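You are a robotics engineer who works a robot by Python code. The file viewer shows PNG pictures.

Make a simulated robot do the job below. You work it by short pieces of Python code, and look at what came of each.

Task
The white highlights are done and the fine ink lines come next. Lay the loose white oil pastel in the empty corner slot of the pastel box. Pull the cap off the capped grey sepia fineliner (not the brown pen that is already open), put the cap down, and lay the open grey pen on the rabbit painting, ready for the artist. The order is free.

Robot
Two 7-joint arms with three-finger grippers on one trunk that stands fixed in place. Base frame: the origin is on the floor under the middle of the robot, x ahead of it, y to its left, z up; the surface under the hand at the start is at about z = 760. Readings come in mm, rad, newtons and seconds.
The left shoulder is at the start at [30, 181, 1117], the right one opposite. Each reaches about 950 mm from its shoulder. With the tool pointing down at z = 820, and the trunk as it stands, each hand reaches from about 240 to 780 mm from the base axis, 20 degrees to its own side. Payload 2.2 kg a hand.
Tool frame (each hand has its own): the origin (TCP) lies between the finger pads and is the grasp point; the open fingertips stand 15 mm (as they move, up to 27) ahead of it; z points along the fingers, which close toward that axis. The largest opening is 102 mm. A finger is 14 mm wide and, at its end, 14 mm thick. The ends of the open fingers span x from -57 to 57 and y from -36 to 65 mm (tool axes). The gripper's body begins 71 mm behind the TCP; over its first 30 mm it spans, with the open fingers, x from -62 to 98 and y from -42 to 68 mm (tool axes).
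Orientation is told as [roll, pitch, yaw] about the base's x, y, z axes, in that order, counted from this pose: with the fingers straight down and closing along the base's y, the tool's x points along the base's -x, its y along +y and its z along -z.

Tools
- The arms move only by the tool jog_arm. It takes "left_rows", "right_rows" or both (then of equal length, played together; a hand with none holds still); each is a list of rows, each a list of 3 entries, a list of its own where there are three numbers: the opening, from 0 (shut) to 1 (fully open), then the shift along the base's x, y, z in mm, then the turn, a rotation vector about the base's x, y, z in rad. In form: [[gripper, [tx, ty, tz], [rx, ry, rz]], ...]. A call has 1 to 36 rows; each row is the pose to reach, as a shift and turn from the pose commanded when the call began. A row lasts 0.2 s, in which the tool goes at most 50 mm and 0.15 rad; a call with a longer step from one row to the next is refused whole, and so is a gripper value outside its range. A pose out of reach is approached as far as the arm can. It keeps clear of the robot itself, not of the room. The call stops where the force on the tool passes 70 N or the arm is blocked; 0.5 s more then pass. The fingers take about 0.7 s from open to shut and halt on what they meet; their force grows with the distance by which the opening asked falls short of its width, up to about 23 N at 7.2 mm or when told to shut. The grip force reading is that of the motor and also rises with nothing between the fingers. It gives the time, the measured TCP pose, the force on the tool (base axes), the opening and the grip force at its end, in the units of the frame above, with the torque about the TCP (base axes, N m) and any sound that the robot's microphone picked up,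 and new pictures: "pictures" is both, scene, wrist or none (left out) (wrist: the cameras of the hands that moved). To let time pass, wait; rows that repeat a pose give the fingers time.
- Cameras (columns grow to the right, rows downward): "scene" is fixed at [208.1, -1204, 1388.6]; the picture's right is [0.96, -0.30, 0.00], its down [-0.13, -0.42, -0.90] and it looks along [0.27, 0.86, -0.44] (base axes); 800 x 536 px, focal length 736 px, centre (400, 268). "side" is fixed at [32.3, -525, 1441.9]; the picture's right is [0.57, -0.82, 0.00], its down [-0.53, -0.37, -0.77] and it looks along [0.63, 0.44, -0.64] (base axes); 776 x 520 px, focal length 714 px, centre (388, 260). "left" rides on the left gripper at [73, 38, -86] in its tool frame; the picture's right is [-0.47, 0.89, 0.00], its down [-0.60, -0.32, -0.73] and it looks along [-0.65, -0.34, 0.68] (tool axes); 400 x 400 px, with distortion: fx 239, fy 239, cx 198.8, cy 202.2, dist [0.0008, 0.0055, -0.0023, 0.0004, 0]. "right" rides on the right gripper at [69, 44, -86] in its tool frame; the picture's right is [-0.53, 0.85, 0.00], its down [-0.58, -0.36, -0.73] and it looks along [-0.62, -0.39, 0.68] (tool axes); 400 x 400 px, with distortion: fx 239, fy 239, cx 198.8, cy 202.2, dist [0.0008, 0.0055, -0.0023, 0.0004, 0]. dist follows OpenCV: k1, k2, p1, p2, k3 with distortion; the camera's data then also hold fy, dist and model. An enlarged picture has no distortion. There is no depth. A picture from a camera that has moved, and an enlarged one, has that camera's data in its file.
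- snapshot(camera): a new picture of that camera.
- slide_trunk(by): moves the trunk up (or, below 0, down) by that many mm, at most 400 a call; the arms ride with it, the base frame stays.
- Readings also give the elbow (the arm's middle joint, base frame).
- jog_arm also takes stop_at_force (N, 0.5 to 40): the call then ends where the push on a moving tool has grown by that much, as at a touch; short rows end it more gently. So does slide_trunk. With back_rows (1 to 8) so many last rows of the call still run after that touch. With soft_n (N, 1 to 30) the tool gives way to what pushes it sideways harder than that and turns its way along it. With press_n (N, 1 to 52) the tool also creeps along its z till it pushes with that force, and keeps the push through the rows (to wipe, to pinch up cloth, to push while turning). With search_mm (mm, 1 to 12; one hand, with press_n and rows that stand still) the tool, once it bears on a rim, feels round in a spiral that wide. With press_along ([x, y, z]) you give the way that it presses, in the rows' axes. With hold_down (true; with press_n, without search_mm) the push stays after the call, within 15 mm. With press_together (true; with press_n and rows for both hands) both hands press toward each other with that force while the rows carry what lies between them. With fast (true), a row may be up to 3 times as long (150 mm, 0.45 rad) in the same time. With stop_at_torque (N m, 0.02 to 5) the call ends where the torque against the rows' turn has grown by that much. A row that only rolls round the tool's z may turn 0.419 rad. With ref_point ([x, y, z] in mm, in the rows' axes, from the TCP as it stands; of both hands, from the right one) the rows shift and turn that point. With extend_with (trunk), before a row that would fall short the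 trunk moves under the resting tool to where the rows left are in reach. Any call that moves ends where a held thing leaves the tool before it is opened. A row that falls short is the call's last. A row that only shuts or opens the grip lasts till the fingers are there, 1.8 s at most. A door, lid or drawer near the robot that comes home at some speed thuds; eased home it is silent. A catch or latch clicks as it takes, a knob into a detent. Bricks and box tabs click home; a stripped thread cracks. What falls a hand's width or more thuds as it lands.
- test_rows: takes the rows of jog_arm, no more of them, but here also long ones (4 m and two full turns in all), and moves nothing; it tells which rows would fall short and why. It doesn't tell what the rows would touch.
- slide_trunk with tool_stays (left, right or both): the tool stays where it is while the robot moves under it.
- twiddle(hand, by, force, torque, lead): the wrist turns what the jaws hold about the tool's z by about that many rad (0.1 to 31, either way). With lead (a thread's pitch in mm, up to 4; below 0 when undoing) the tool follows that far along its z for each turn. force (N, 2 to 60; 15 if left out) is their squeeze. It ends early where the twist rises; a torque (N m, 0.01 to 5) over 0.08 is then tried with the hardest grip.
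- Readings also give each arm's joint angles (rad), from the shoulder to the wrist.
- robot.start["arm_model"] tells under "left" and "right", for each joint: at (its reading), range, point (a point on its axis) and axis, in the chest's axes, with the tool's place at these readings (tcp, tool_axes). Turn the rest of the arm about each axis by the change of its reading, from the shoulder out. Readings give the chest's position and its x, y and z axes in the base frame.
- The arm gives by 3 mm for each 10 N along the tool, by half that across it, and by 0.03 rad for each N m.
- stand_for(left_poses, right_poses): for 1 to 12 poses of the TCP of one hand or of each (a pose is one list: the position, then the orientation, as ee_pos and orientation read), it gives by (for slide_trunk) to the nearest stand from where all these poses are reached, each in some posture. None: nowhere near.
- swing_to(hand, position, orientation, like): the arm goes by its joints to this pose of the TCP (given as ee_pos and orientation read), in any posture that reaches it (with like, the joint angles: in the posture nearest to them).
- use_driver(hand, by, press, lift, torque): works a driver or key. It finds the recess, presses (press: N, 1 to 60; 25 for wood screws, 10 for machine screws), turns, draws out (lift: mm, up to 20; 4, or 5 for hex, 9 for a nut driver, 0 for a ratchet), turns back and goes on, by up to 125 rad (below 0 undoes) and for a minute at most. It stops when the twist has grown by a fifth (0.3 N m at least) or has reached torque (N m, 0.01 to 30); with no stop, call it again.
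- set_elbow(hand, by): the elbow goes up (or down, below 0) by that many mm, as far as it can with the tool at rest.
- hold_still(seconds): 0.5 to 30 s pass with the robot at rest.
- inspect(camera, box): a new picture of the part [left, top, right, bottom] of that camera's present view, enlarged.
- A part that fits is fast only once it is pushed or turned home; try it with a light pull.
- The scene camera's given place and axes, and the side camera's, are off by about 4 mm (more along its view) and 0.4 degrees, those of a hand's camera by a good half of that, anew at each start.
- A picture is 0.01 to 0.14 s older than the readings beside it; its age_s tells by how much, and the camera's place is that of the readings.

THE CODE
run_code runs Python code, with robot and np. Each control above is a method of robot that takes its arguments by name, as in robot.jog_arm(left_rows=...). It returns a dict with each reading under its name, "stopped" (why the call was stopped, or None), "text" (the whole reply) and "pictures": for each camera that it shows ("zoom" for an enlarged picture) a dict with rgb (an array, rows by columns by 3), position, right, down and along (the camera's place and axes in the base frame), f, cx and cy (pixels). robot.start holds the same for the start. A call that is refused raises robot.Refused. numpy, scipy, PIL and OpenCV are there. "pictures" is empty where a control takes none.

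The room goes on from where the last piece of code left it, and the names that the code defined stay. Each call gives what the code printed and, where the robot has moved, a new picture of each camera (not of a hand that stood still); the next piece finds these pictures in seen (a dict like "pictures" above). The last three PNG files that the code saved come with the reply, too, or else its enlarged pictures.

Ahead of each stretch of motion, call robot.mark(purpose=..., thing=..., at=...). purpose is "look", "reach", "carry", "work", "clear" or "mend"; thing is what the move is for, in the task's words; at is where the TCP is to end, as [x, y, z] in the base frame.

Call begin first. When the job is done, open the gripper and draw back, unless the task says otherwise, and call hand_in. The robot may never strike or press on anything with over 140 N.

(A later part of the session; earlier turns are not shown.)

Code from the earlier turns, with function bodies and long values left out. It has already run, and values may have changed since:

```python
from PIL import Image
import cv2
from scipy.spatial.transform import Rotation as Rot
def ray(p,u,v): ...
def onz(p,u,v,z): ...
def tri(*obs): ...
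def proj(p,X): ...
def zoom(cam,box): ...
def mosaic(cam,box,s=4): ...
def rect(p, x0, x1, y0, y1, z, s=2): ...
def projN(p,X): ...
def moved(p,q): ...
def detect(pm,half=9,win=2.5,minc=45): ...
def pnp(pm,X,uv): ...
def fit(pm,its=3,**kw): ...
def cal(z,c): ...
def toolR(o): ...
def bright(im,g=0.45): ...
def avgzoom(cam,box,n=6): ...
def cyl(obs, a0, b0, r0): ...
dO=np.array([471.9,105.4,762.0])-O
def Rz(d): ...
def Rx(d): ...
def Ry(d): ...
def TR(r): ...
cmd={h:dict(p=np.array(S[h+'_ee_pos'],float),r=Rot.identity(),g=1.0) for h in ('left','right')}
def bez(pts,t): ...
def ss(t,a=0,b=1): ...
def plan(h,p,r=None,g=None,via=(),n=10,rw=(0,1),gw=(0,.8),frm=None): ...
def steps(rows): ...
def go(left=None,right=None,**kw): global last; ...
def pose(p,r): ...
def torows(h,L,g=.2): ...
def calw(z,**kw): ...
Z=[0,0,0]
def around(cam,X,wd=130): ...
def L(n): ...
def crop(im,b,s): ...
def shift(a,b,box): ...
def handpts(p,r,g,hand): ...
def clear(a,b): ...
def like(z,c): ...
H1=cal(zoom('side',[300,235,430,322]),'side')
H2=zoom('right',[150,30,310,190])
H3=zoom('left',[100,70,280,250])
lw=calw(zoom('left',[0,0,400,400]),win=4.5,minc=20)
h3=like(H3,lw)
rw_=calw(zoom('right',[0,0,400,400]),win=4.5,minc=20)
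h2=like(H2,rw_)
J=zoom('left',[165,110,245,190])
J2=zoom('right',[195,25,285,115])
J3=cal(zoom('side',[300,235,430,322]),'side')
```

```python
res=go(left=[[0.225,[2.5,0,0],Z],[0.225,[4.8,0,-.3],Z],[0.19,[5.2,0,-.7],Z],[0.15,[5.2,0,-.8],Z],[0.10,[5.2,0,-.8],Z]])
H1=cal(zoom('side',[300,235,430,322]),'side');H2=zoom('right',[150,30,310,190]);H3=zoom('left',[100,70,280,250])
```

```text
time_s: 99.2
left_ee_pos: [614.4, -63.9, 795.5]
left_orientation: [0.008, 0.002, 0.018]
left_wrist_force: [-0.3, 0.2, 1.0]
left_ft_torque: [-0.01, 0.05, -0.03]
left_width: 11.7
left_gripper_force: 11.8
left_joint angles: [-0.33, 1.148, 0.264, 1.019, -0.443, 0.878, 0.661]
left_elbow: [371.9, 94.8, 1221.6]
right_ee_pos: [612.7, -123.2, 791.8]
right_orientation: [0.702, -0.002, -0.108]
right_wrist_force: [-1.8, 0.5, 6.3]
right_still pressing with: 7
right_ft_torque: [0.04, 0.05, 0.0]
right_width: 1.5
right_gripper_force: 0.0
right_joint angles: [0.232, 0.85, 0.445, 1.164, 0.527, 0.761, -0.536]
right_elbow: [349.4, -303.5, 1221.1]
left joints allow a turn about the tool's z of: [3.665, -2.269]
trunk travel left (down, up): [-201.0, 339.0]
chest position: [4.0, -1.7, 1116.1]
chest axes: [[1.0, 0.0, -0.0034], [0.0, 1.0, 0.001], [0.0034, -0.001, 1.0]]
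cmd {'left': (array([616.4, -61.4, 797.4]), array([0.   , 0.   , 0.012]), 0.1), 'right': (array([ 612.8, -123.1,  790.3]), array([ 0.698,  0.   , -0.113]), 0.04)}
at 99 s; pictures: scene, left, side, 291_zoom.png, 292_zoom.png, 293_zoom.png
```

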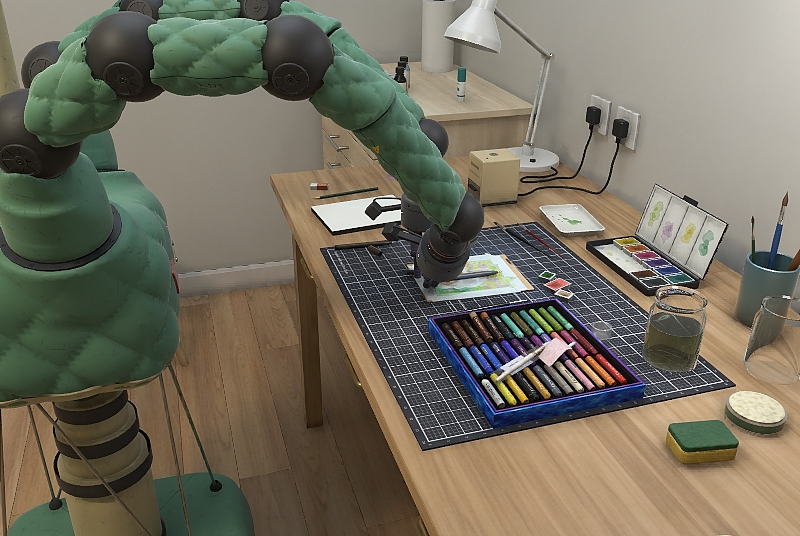

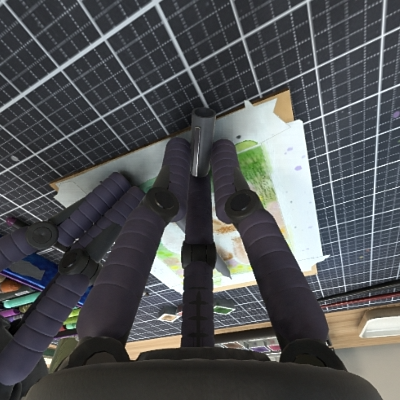

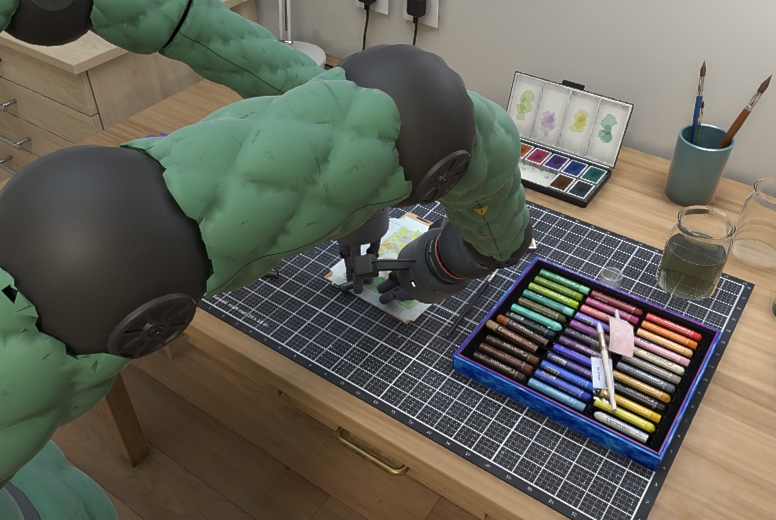

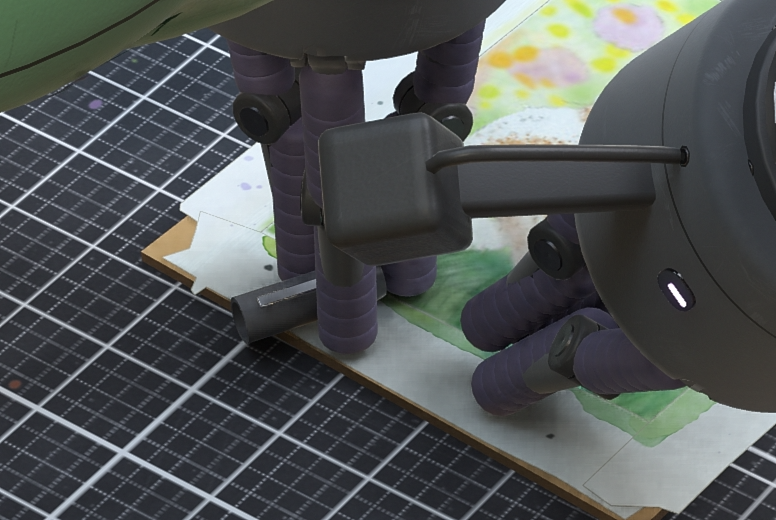

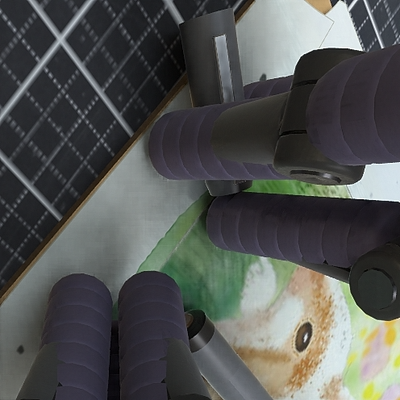

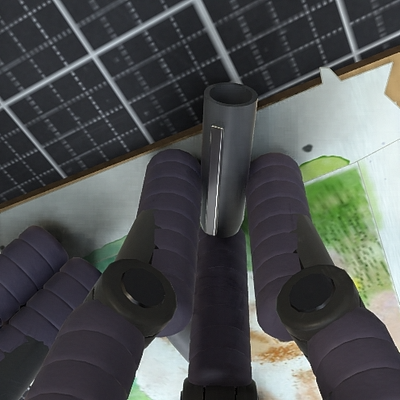

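```python
robot.mark(purpose='carry',thing="the fineliner's cap, off the painting onto the mat",at=[665,25,791])
res=go(left=[[0.10,[0,y,z],Z] for y,z in ((.3,1),(2,2.5),(5,4),(8,5.5),(10,6.5))],stop_at_force=4)
H1=cal(zoom('side',[300,235,430,322]),'side');H2=zoom('right',[150,10,310,170]);H3=zoom('left',[100,70,280,250])
```

```text
time_s: 100.7
left_ee_pos: [615.4, -53.1, 800.5]
left_orientation: [0.008, 0.002, 0.018]
left_wrist_force: [0.2, 0.3, -0.1]
left_ft_torque: [-0.02, 0.04, 0.02]
left_width: 11.7
left_gripper_force: 11.4
left_joint angles: [-0.319, 1.117, 0.271, 1.045, -0.447, 0.873, 0.653]
left_elbow: [370.6, 102.5, 1227.5]
right_ee_pos: [612.8, -123.2, 791.8]
right_orientation: [0.702, -0.002, -0.108]
right_wrist_force: [-1.6, -0.4, 6.8]
right_still pressing with: 7
right_ft_torque: [0.03, 0.0, 0.06]
right_width: 1.5
right_gripper_force: 0.0
right_joint angles: [0.232, 0.85, 0.445, 1.164, 0.527, 0.761, -0.536]
right_elbow: [349.4, -303.5, 1221.1]
left joints allow a turn about the tool's z of: [3.665, -2.269]
trunk travel left (down, up): [-201.0, 339.0]
chest position: [4.1, -1.7, 1116.1]
chest axes: [[1.0, 0.0, -0.0035], [0.0, 1.0, 0.001], [0.0035, -0.001, 1.0]]
cmd {'left': (array([616.4, -51.4, 803.9]), array([0.   , 0.   , 0.012]), 0.1), 'right': (array([ 612.8, -123.1,  790.3]), array([ 0.698,  0.   , -0.113]), 0.04)}
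at 101 s; pictures: scene, left, side, 296_zoom.png, 297_zoom.png, 298_zoom.png
```

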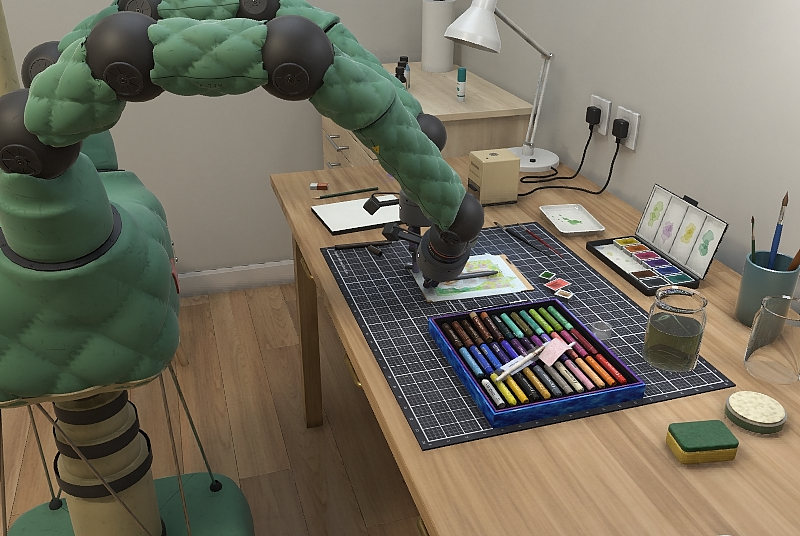

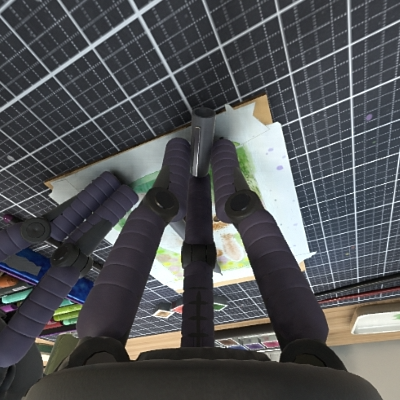

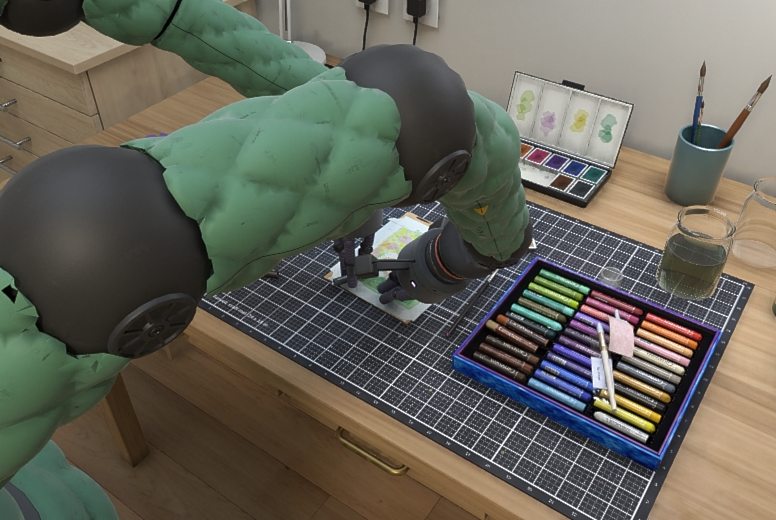

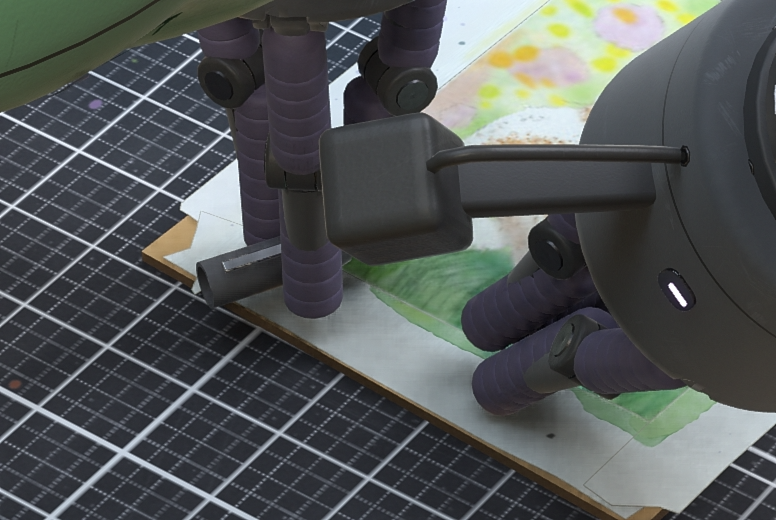

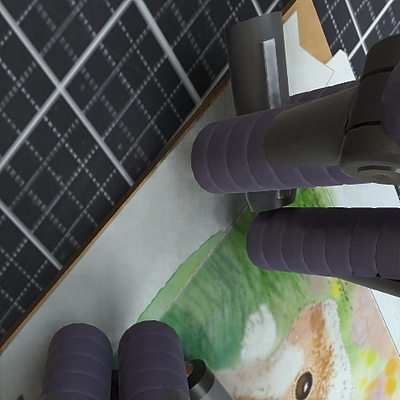

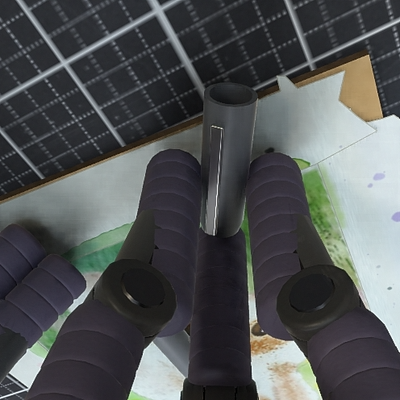

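```python
robot.mark(purpose='carry',thing="the fineliner's cap, onto the mat",at=[655,35,792])
rows=plan('left',[655,36,799],via=[[622,-35,825],[655,36,825]],n=8)
t=robot.test_rows(left_rows=rows)['text'];print(steps(rows),t);assert t.startswith('every')
res=go(left=rows);assert not res['stopped']
dz=791.8-res['left_ee_pos'][2]
res=go(left=plan('left',cmd['left']['p']+[0,0,dz-.6],n=3),stop_at_force=2)
H1=cal(zoom('side',[255,195,385,282]),'side');H2=cal(zoom('scene',[350,195,483,284]),'scene');H3=zoom('left',[100,70,280,250])
```

```text
(np.float64(24.0), np.float64(0.0)) every row is in reach
time_s: 102.6
left_ee_pos: [654.2, 33.3, 796.2]
left_orientation: [0.008, 0.004, 0.018]
left_wrist_force: [0.8, 0.0, -0.6]
left_ft_torque: [0.0, 0.02, 0.02]
left_width: 11.7
left_gripper_force: 11.7
left_joint angles: [-0.173, 1.121, 0.236, 1.004, -0.454, 0.899, 0.496]
left_elbow: [382.8, 147.7, 1216.8]
right_ee_pos: [612.9, -123.2, 791.8]
right_orientation: [0.7, 0.001, -0.11]
right_wrist_force: [-1.3, -0.2, 7.1]
right_still pressing with: 7
right_ft_torque: [0.08, 0.01, 0.02]
right_width: 1.5
right_gripper_force: 0.1
right_joint angles: [0.232, 0.85, 0.445, 1.164, 0.527, 0.761, -0.536]
right_elbow: [351.7, -298.2, 1222.7]
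left joints allow a turn about the tool's z of: [3.491, -2.443]
trunk travel left (down, up): [-201.0, 339.0]
chest position: [4.3, -1.4, 1116.1]
chest axes: [[1.0, 0.0, -0.0036], [0.0, 1.0, 0.0007], [0.0036, -0.0007, 1.0]]
cmd {'left': (array([655.,  36., 799.]), array([0.   , 0.   , 0.012]), 0.1), 'right': (array([ 612.8, -123.1,  790.3]), array([ 0.698,  0.   , -0.113]), 0.04)}
time_s: 103.6
left_ee_pos: [654.3, 34.6, 790.5]
left_orientation: [0.008, 0.004, 0.018]
left_wrist_force: [0.7, 0.1, -0.2]
left_ft_torque: [-0.02, -0.05, -0.02]
left_width: 11.7
left_gripper_force: 11.2
left_joint angles: [-0.171, 1.129, 0.237, 0.997, -0.456, 0.894, 0.497]
left_elbow: [386.8, 153.7, 1212.4]
right_ee_pos: [613.0, -123.2, 791.8]
right_orientation: [0.7, 0.001, -0.11]
right_wrist_force: [-1.3, -0.1, 7.0]
right_still pressing with: 7
right_ft_torque: [0.04, 0.03, 0.0]
right_width: 1.5
right_gripper_force: 0.0
right_joint angles: [0.232, 0.85, 0.445, 1.164, 0.527, 0.761, -0.538]
right_elbow: [351.7, -298.2, 1222.7]
left joints allow a turn about the tool's z of: [3.491, -2.443]
trunk travel left (down, up): [-201.0, 339.0]
chest position: [4.3, -1.4, 1116.1]
chest axes: [[1.0, 0.0, -0.0037], [0.0, 1.0, 0.0007], [0.0037, -0.0007, 1.0]]
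cmd {'left': (array([655.,  36., 794.]), array([0.   , 0.   , 0.012]), 0.1), 'right': (array([ 612.8, -123.1,  790.3]), array([ 0.698,  0.   , -0.113]), 0.04)}
at 104 s; pictures: scene, left, side, 303_zoom.png, 304_zoom.png, 305_zoom.png
```

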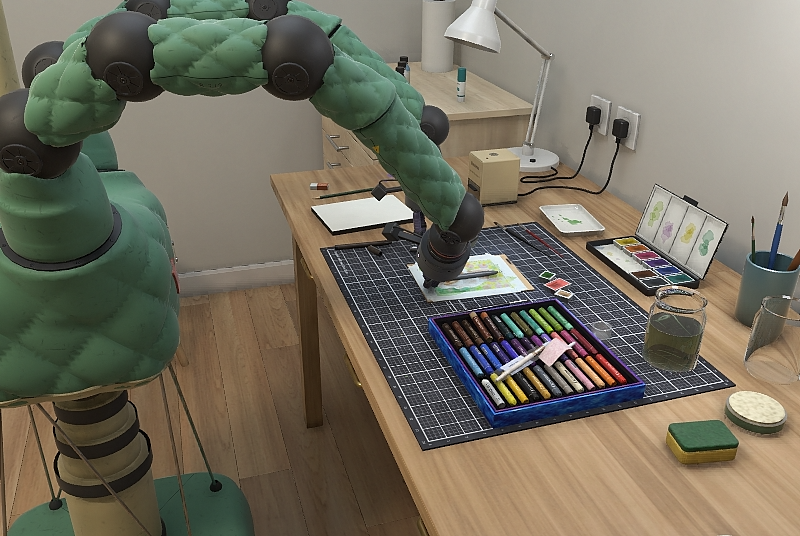

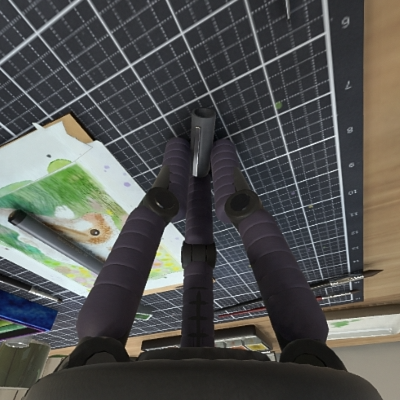

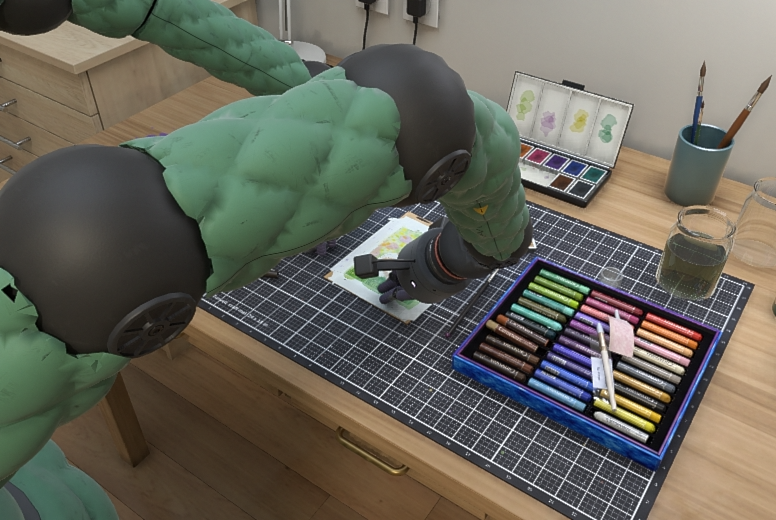

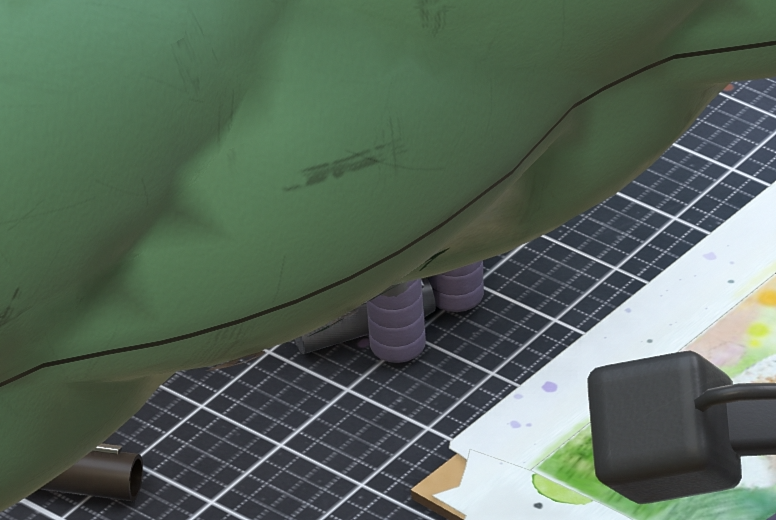

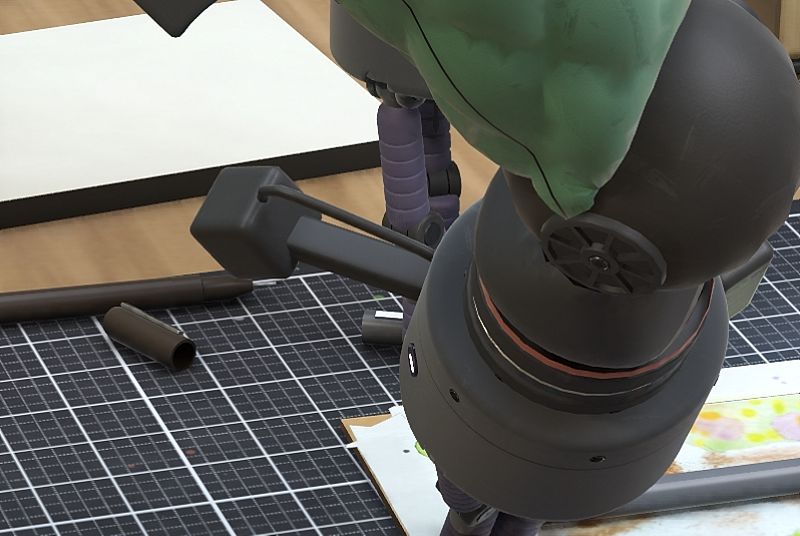

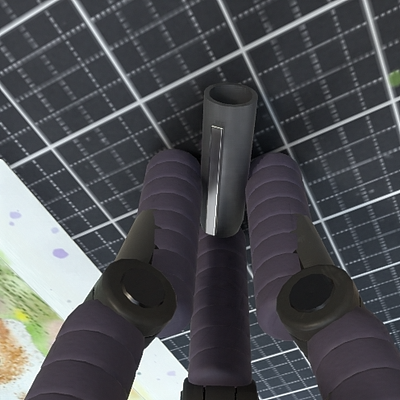

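```python
robot.mark(purpose='clear',thing="the fineliner's cap and the rabbit painting",at=[610,110,950])
fl_=dict(p=cmd['left']['p'],r=cmd['left']['r'],g=0.21)
rowsL=[[0.15,Z,Z],[0.21,Z,Z]]+plan('left',[610,110,950],g=1.0,via=[[655,36,900]],n=11,gw=(0,1),frm=fl_)
rowsR=plan('right',[570,-230,940],Rz(0),1.0,via=[[612.8,-126,890]],n=13,rw=(.25,1),gw=(.3,1))
print(steps(rowsL),steps(rowsR),[clear(handpts(cmd['right']['p']+a[1],Rot.from_rotvec(a[2])*cmd['right']['r'],a[0],'right'),handpts(cmd['left']['p']+b[1],Rot.from_rotvec(b[2])*cmd['left']['r'],b[0],'left')) for a,b in zip(rowsR,rowsL)])
t=robot.test_rows(left_rows=rowsL,right_rows=rowsR)['text'];print(t);assert t.startswith('every')
res=go(left=rowsL,right=rowsR)
H1=cal(zoom('scene',[345,200,545,334]),'scene');H2=cal(zoom('scene',[400,280,660,450]),'scene');H3=zoom('left',[0,0,260,260])
```

```text
(np.float64(24.3), np.float64(0.0)) (np.float64(22.1), np.float64(0.108)) [114, 111, 111, 114, 119, 127, 139, 155, 172, 188, 203, 214, 219]
every row is in reach
time_s: 106.6
left_ee_pos: [609.4, 107.5, 946.7]
left_orientation: [0.003, -0.001, 0.017]
left_wrist_force: [-1.4, 0.1, 0.3]
left_ft_torque: [-0.03, 0.02, -0.01]
left_width: 98.6
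left_gripper_force: 0.0
left_joint angles: [-0.157, 0.679, 0.265, 1.319, -0.428, 0.974, 0.433]
left_elbow: [316.4, 216.5, 1343.2]
right_ee_pos: [569.3, -230.1, 940.1]
right_orientation: [0.0, -0.003, -0.003]
right_wrist_force: [-0.1, -0.2, 0.0]
right_ft_torque: [-0.01, -0.03, 0.04]
right_width: 99.9
right_gripper_force: 0.0
right_joint angles: [0.049, 0.45, 0.401, 1.426, -0.452, 0.892, 0.241]
right_elbow: [277.3, -279.6, 1357.2]
left joints allow a turn about the tool's z of: [3.316, -2.618]
right joints allow a turn about the tool's z of: [2.793, -3.142]
trunk travel left (down, up): [-201.0, 339.0]
chest position: [4.3, -1.1, 1116.1]
chest axes: [[1.0, 0.0, -0.0037], [0.0, 1.0, 0.0004], [0.0037, -0.0004, 1.0]]
cmd {'left': (array([610., 110., 950.]), array([0.   , 0.   , 0.012]), 1.0), 'right': (array([ 570., -230.,  940.]), array([-0.,  0., -0.]), 1.0)}
at 107 s; pictures: scene, right, left, side, 309_zoom.png, 310_zoom.png, 311_zoom.png
```

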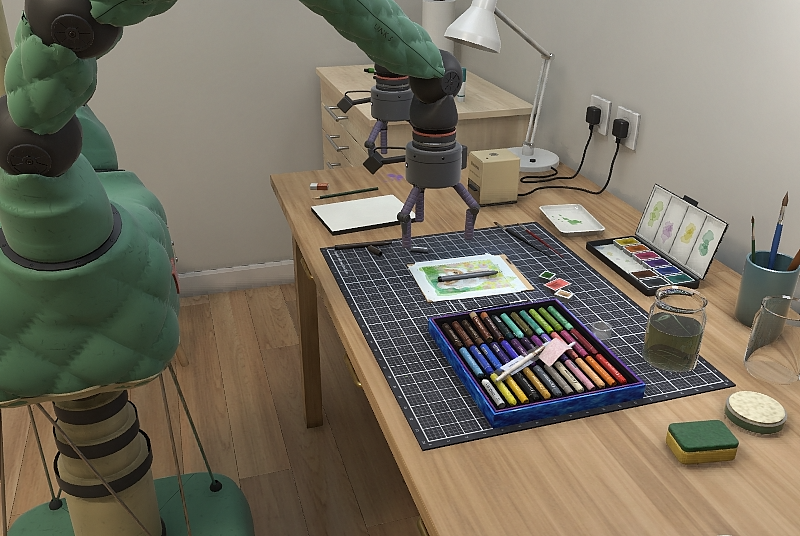

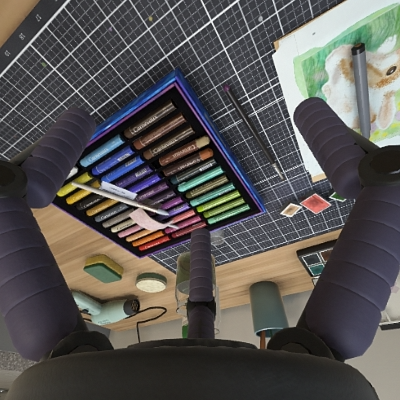

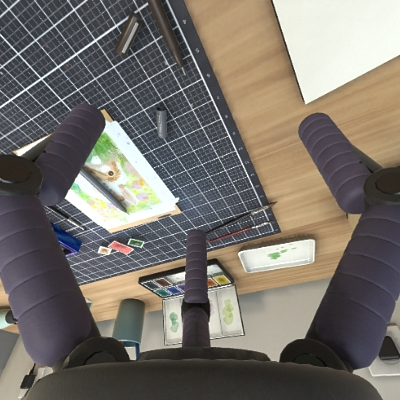

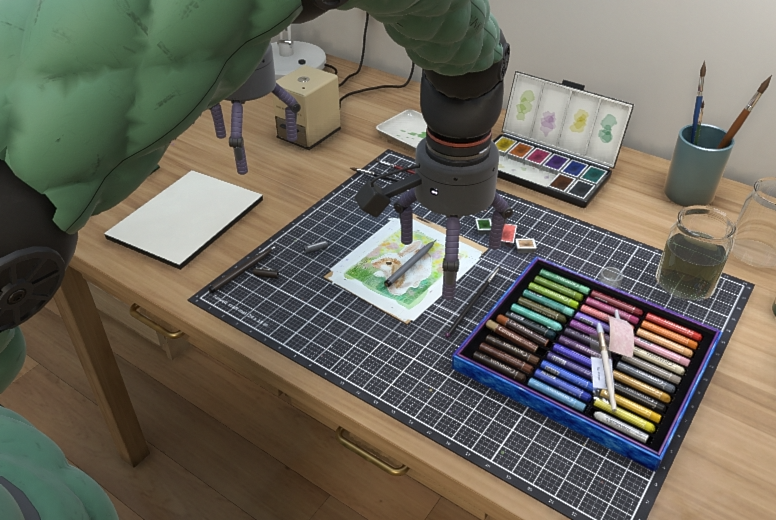

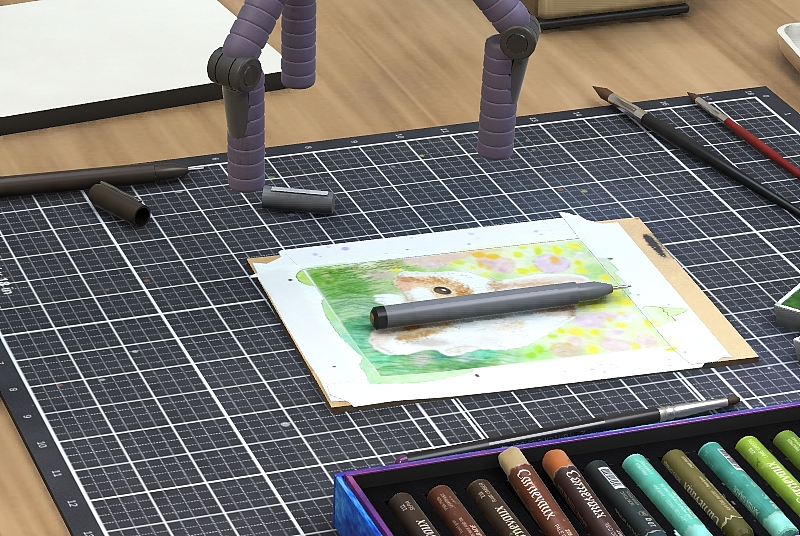

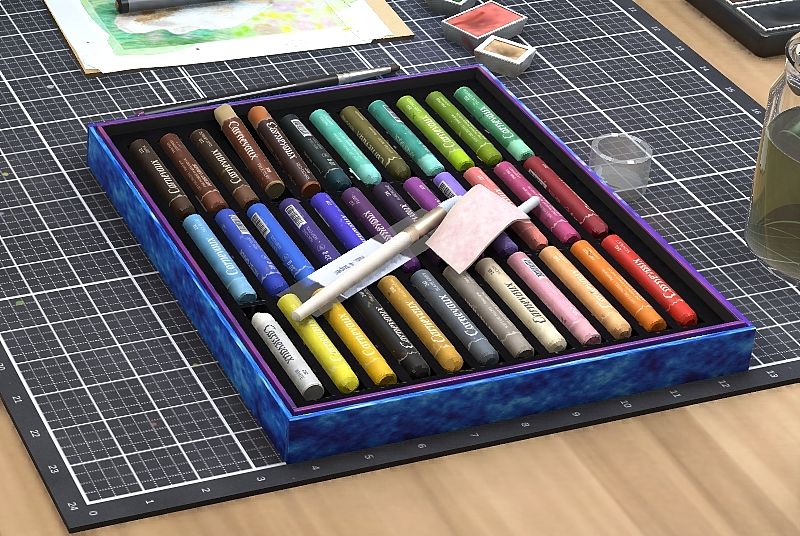

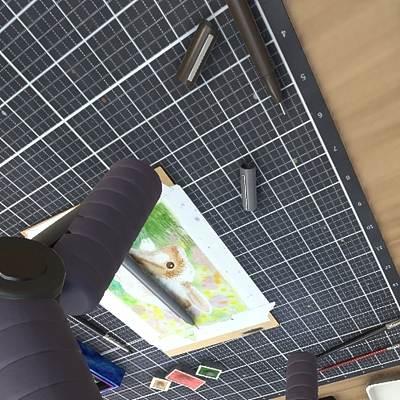

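```python
K1=cal(zoom('side',[310,245,440,332]),'side');K2=cal(zoom('scene',[385,235,518,324]),'scene');K3=cal(zoom('side',[570,385,699,471]),'side')
new=np.array([onz(H1,*q,765) for q in [(247,259),(638,217),(758,357),(333,408)]])
old=np.array([[609.7,-11.3,765],[805.5,-48.4,765],[774.6,-196,765],[582.3,-157.6,765]])+dO
print(new,new.mean(0)-old.mean(0),[round(np.degrees(np.arctan2(*(c[1]+c[2]-c[0]-c[3])[1::-1])),1) for c in (old,new)])
```

```text
[[ 602.097  -10.119  765.   ]
 [ 801.54   -21.027  765.   ]
 [ 791.626 -170.751  765.   ]
 [ 592.91  -159.897  765.   ]] [ 2.418 11.776  0.3  ] [np.float64(-11.0), np.float64(-3.1)]
at 107 s; pictures: 313_zoom.png, 314_zoom.png, 315_zoom.png
```

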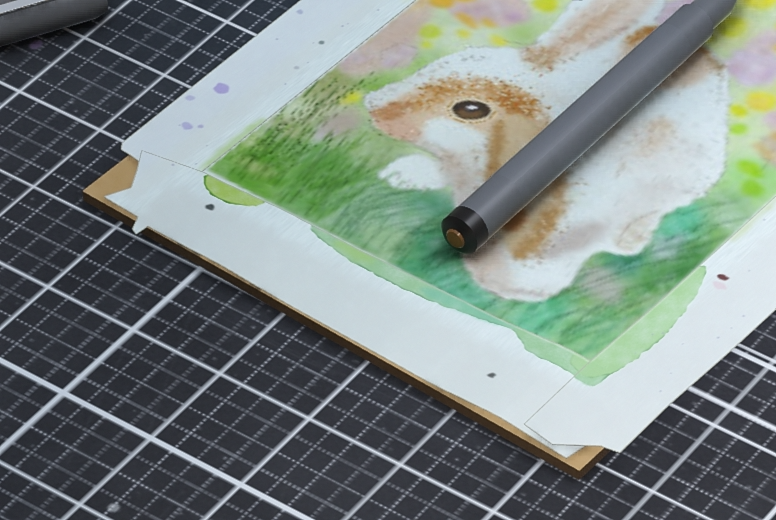

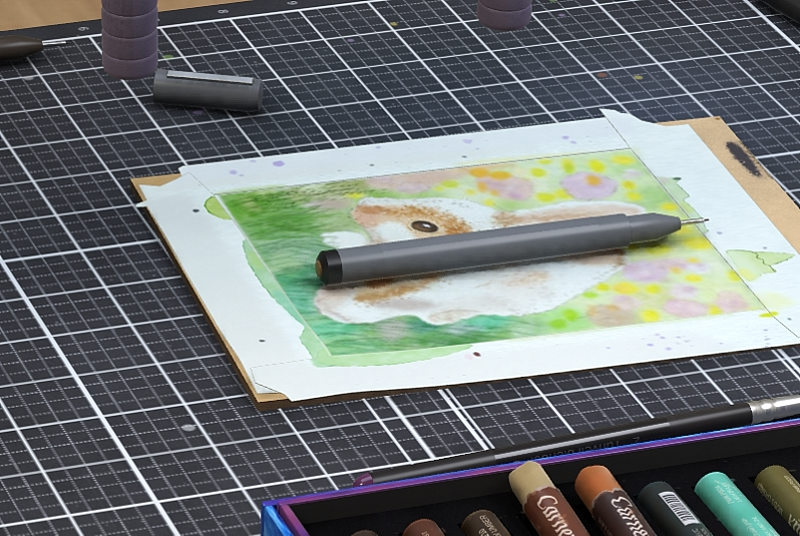

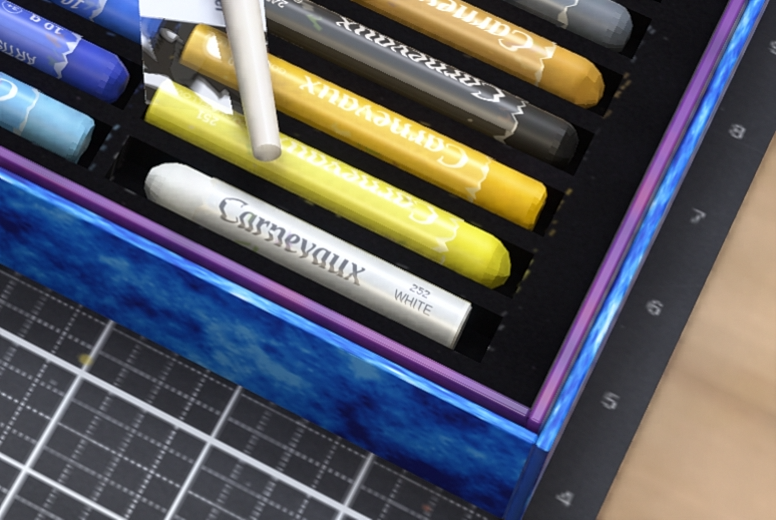

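Request:
hand_in()

```text
Handed in.
```

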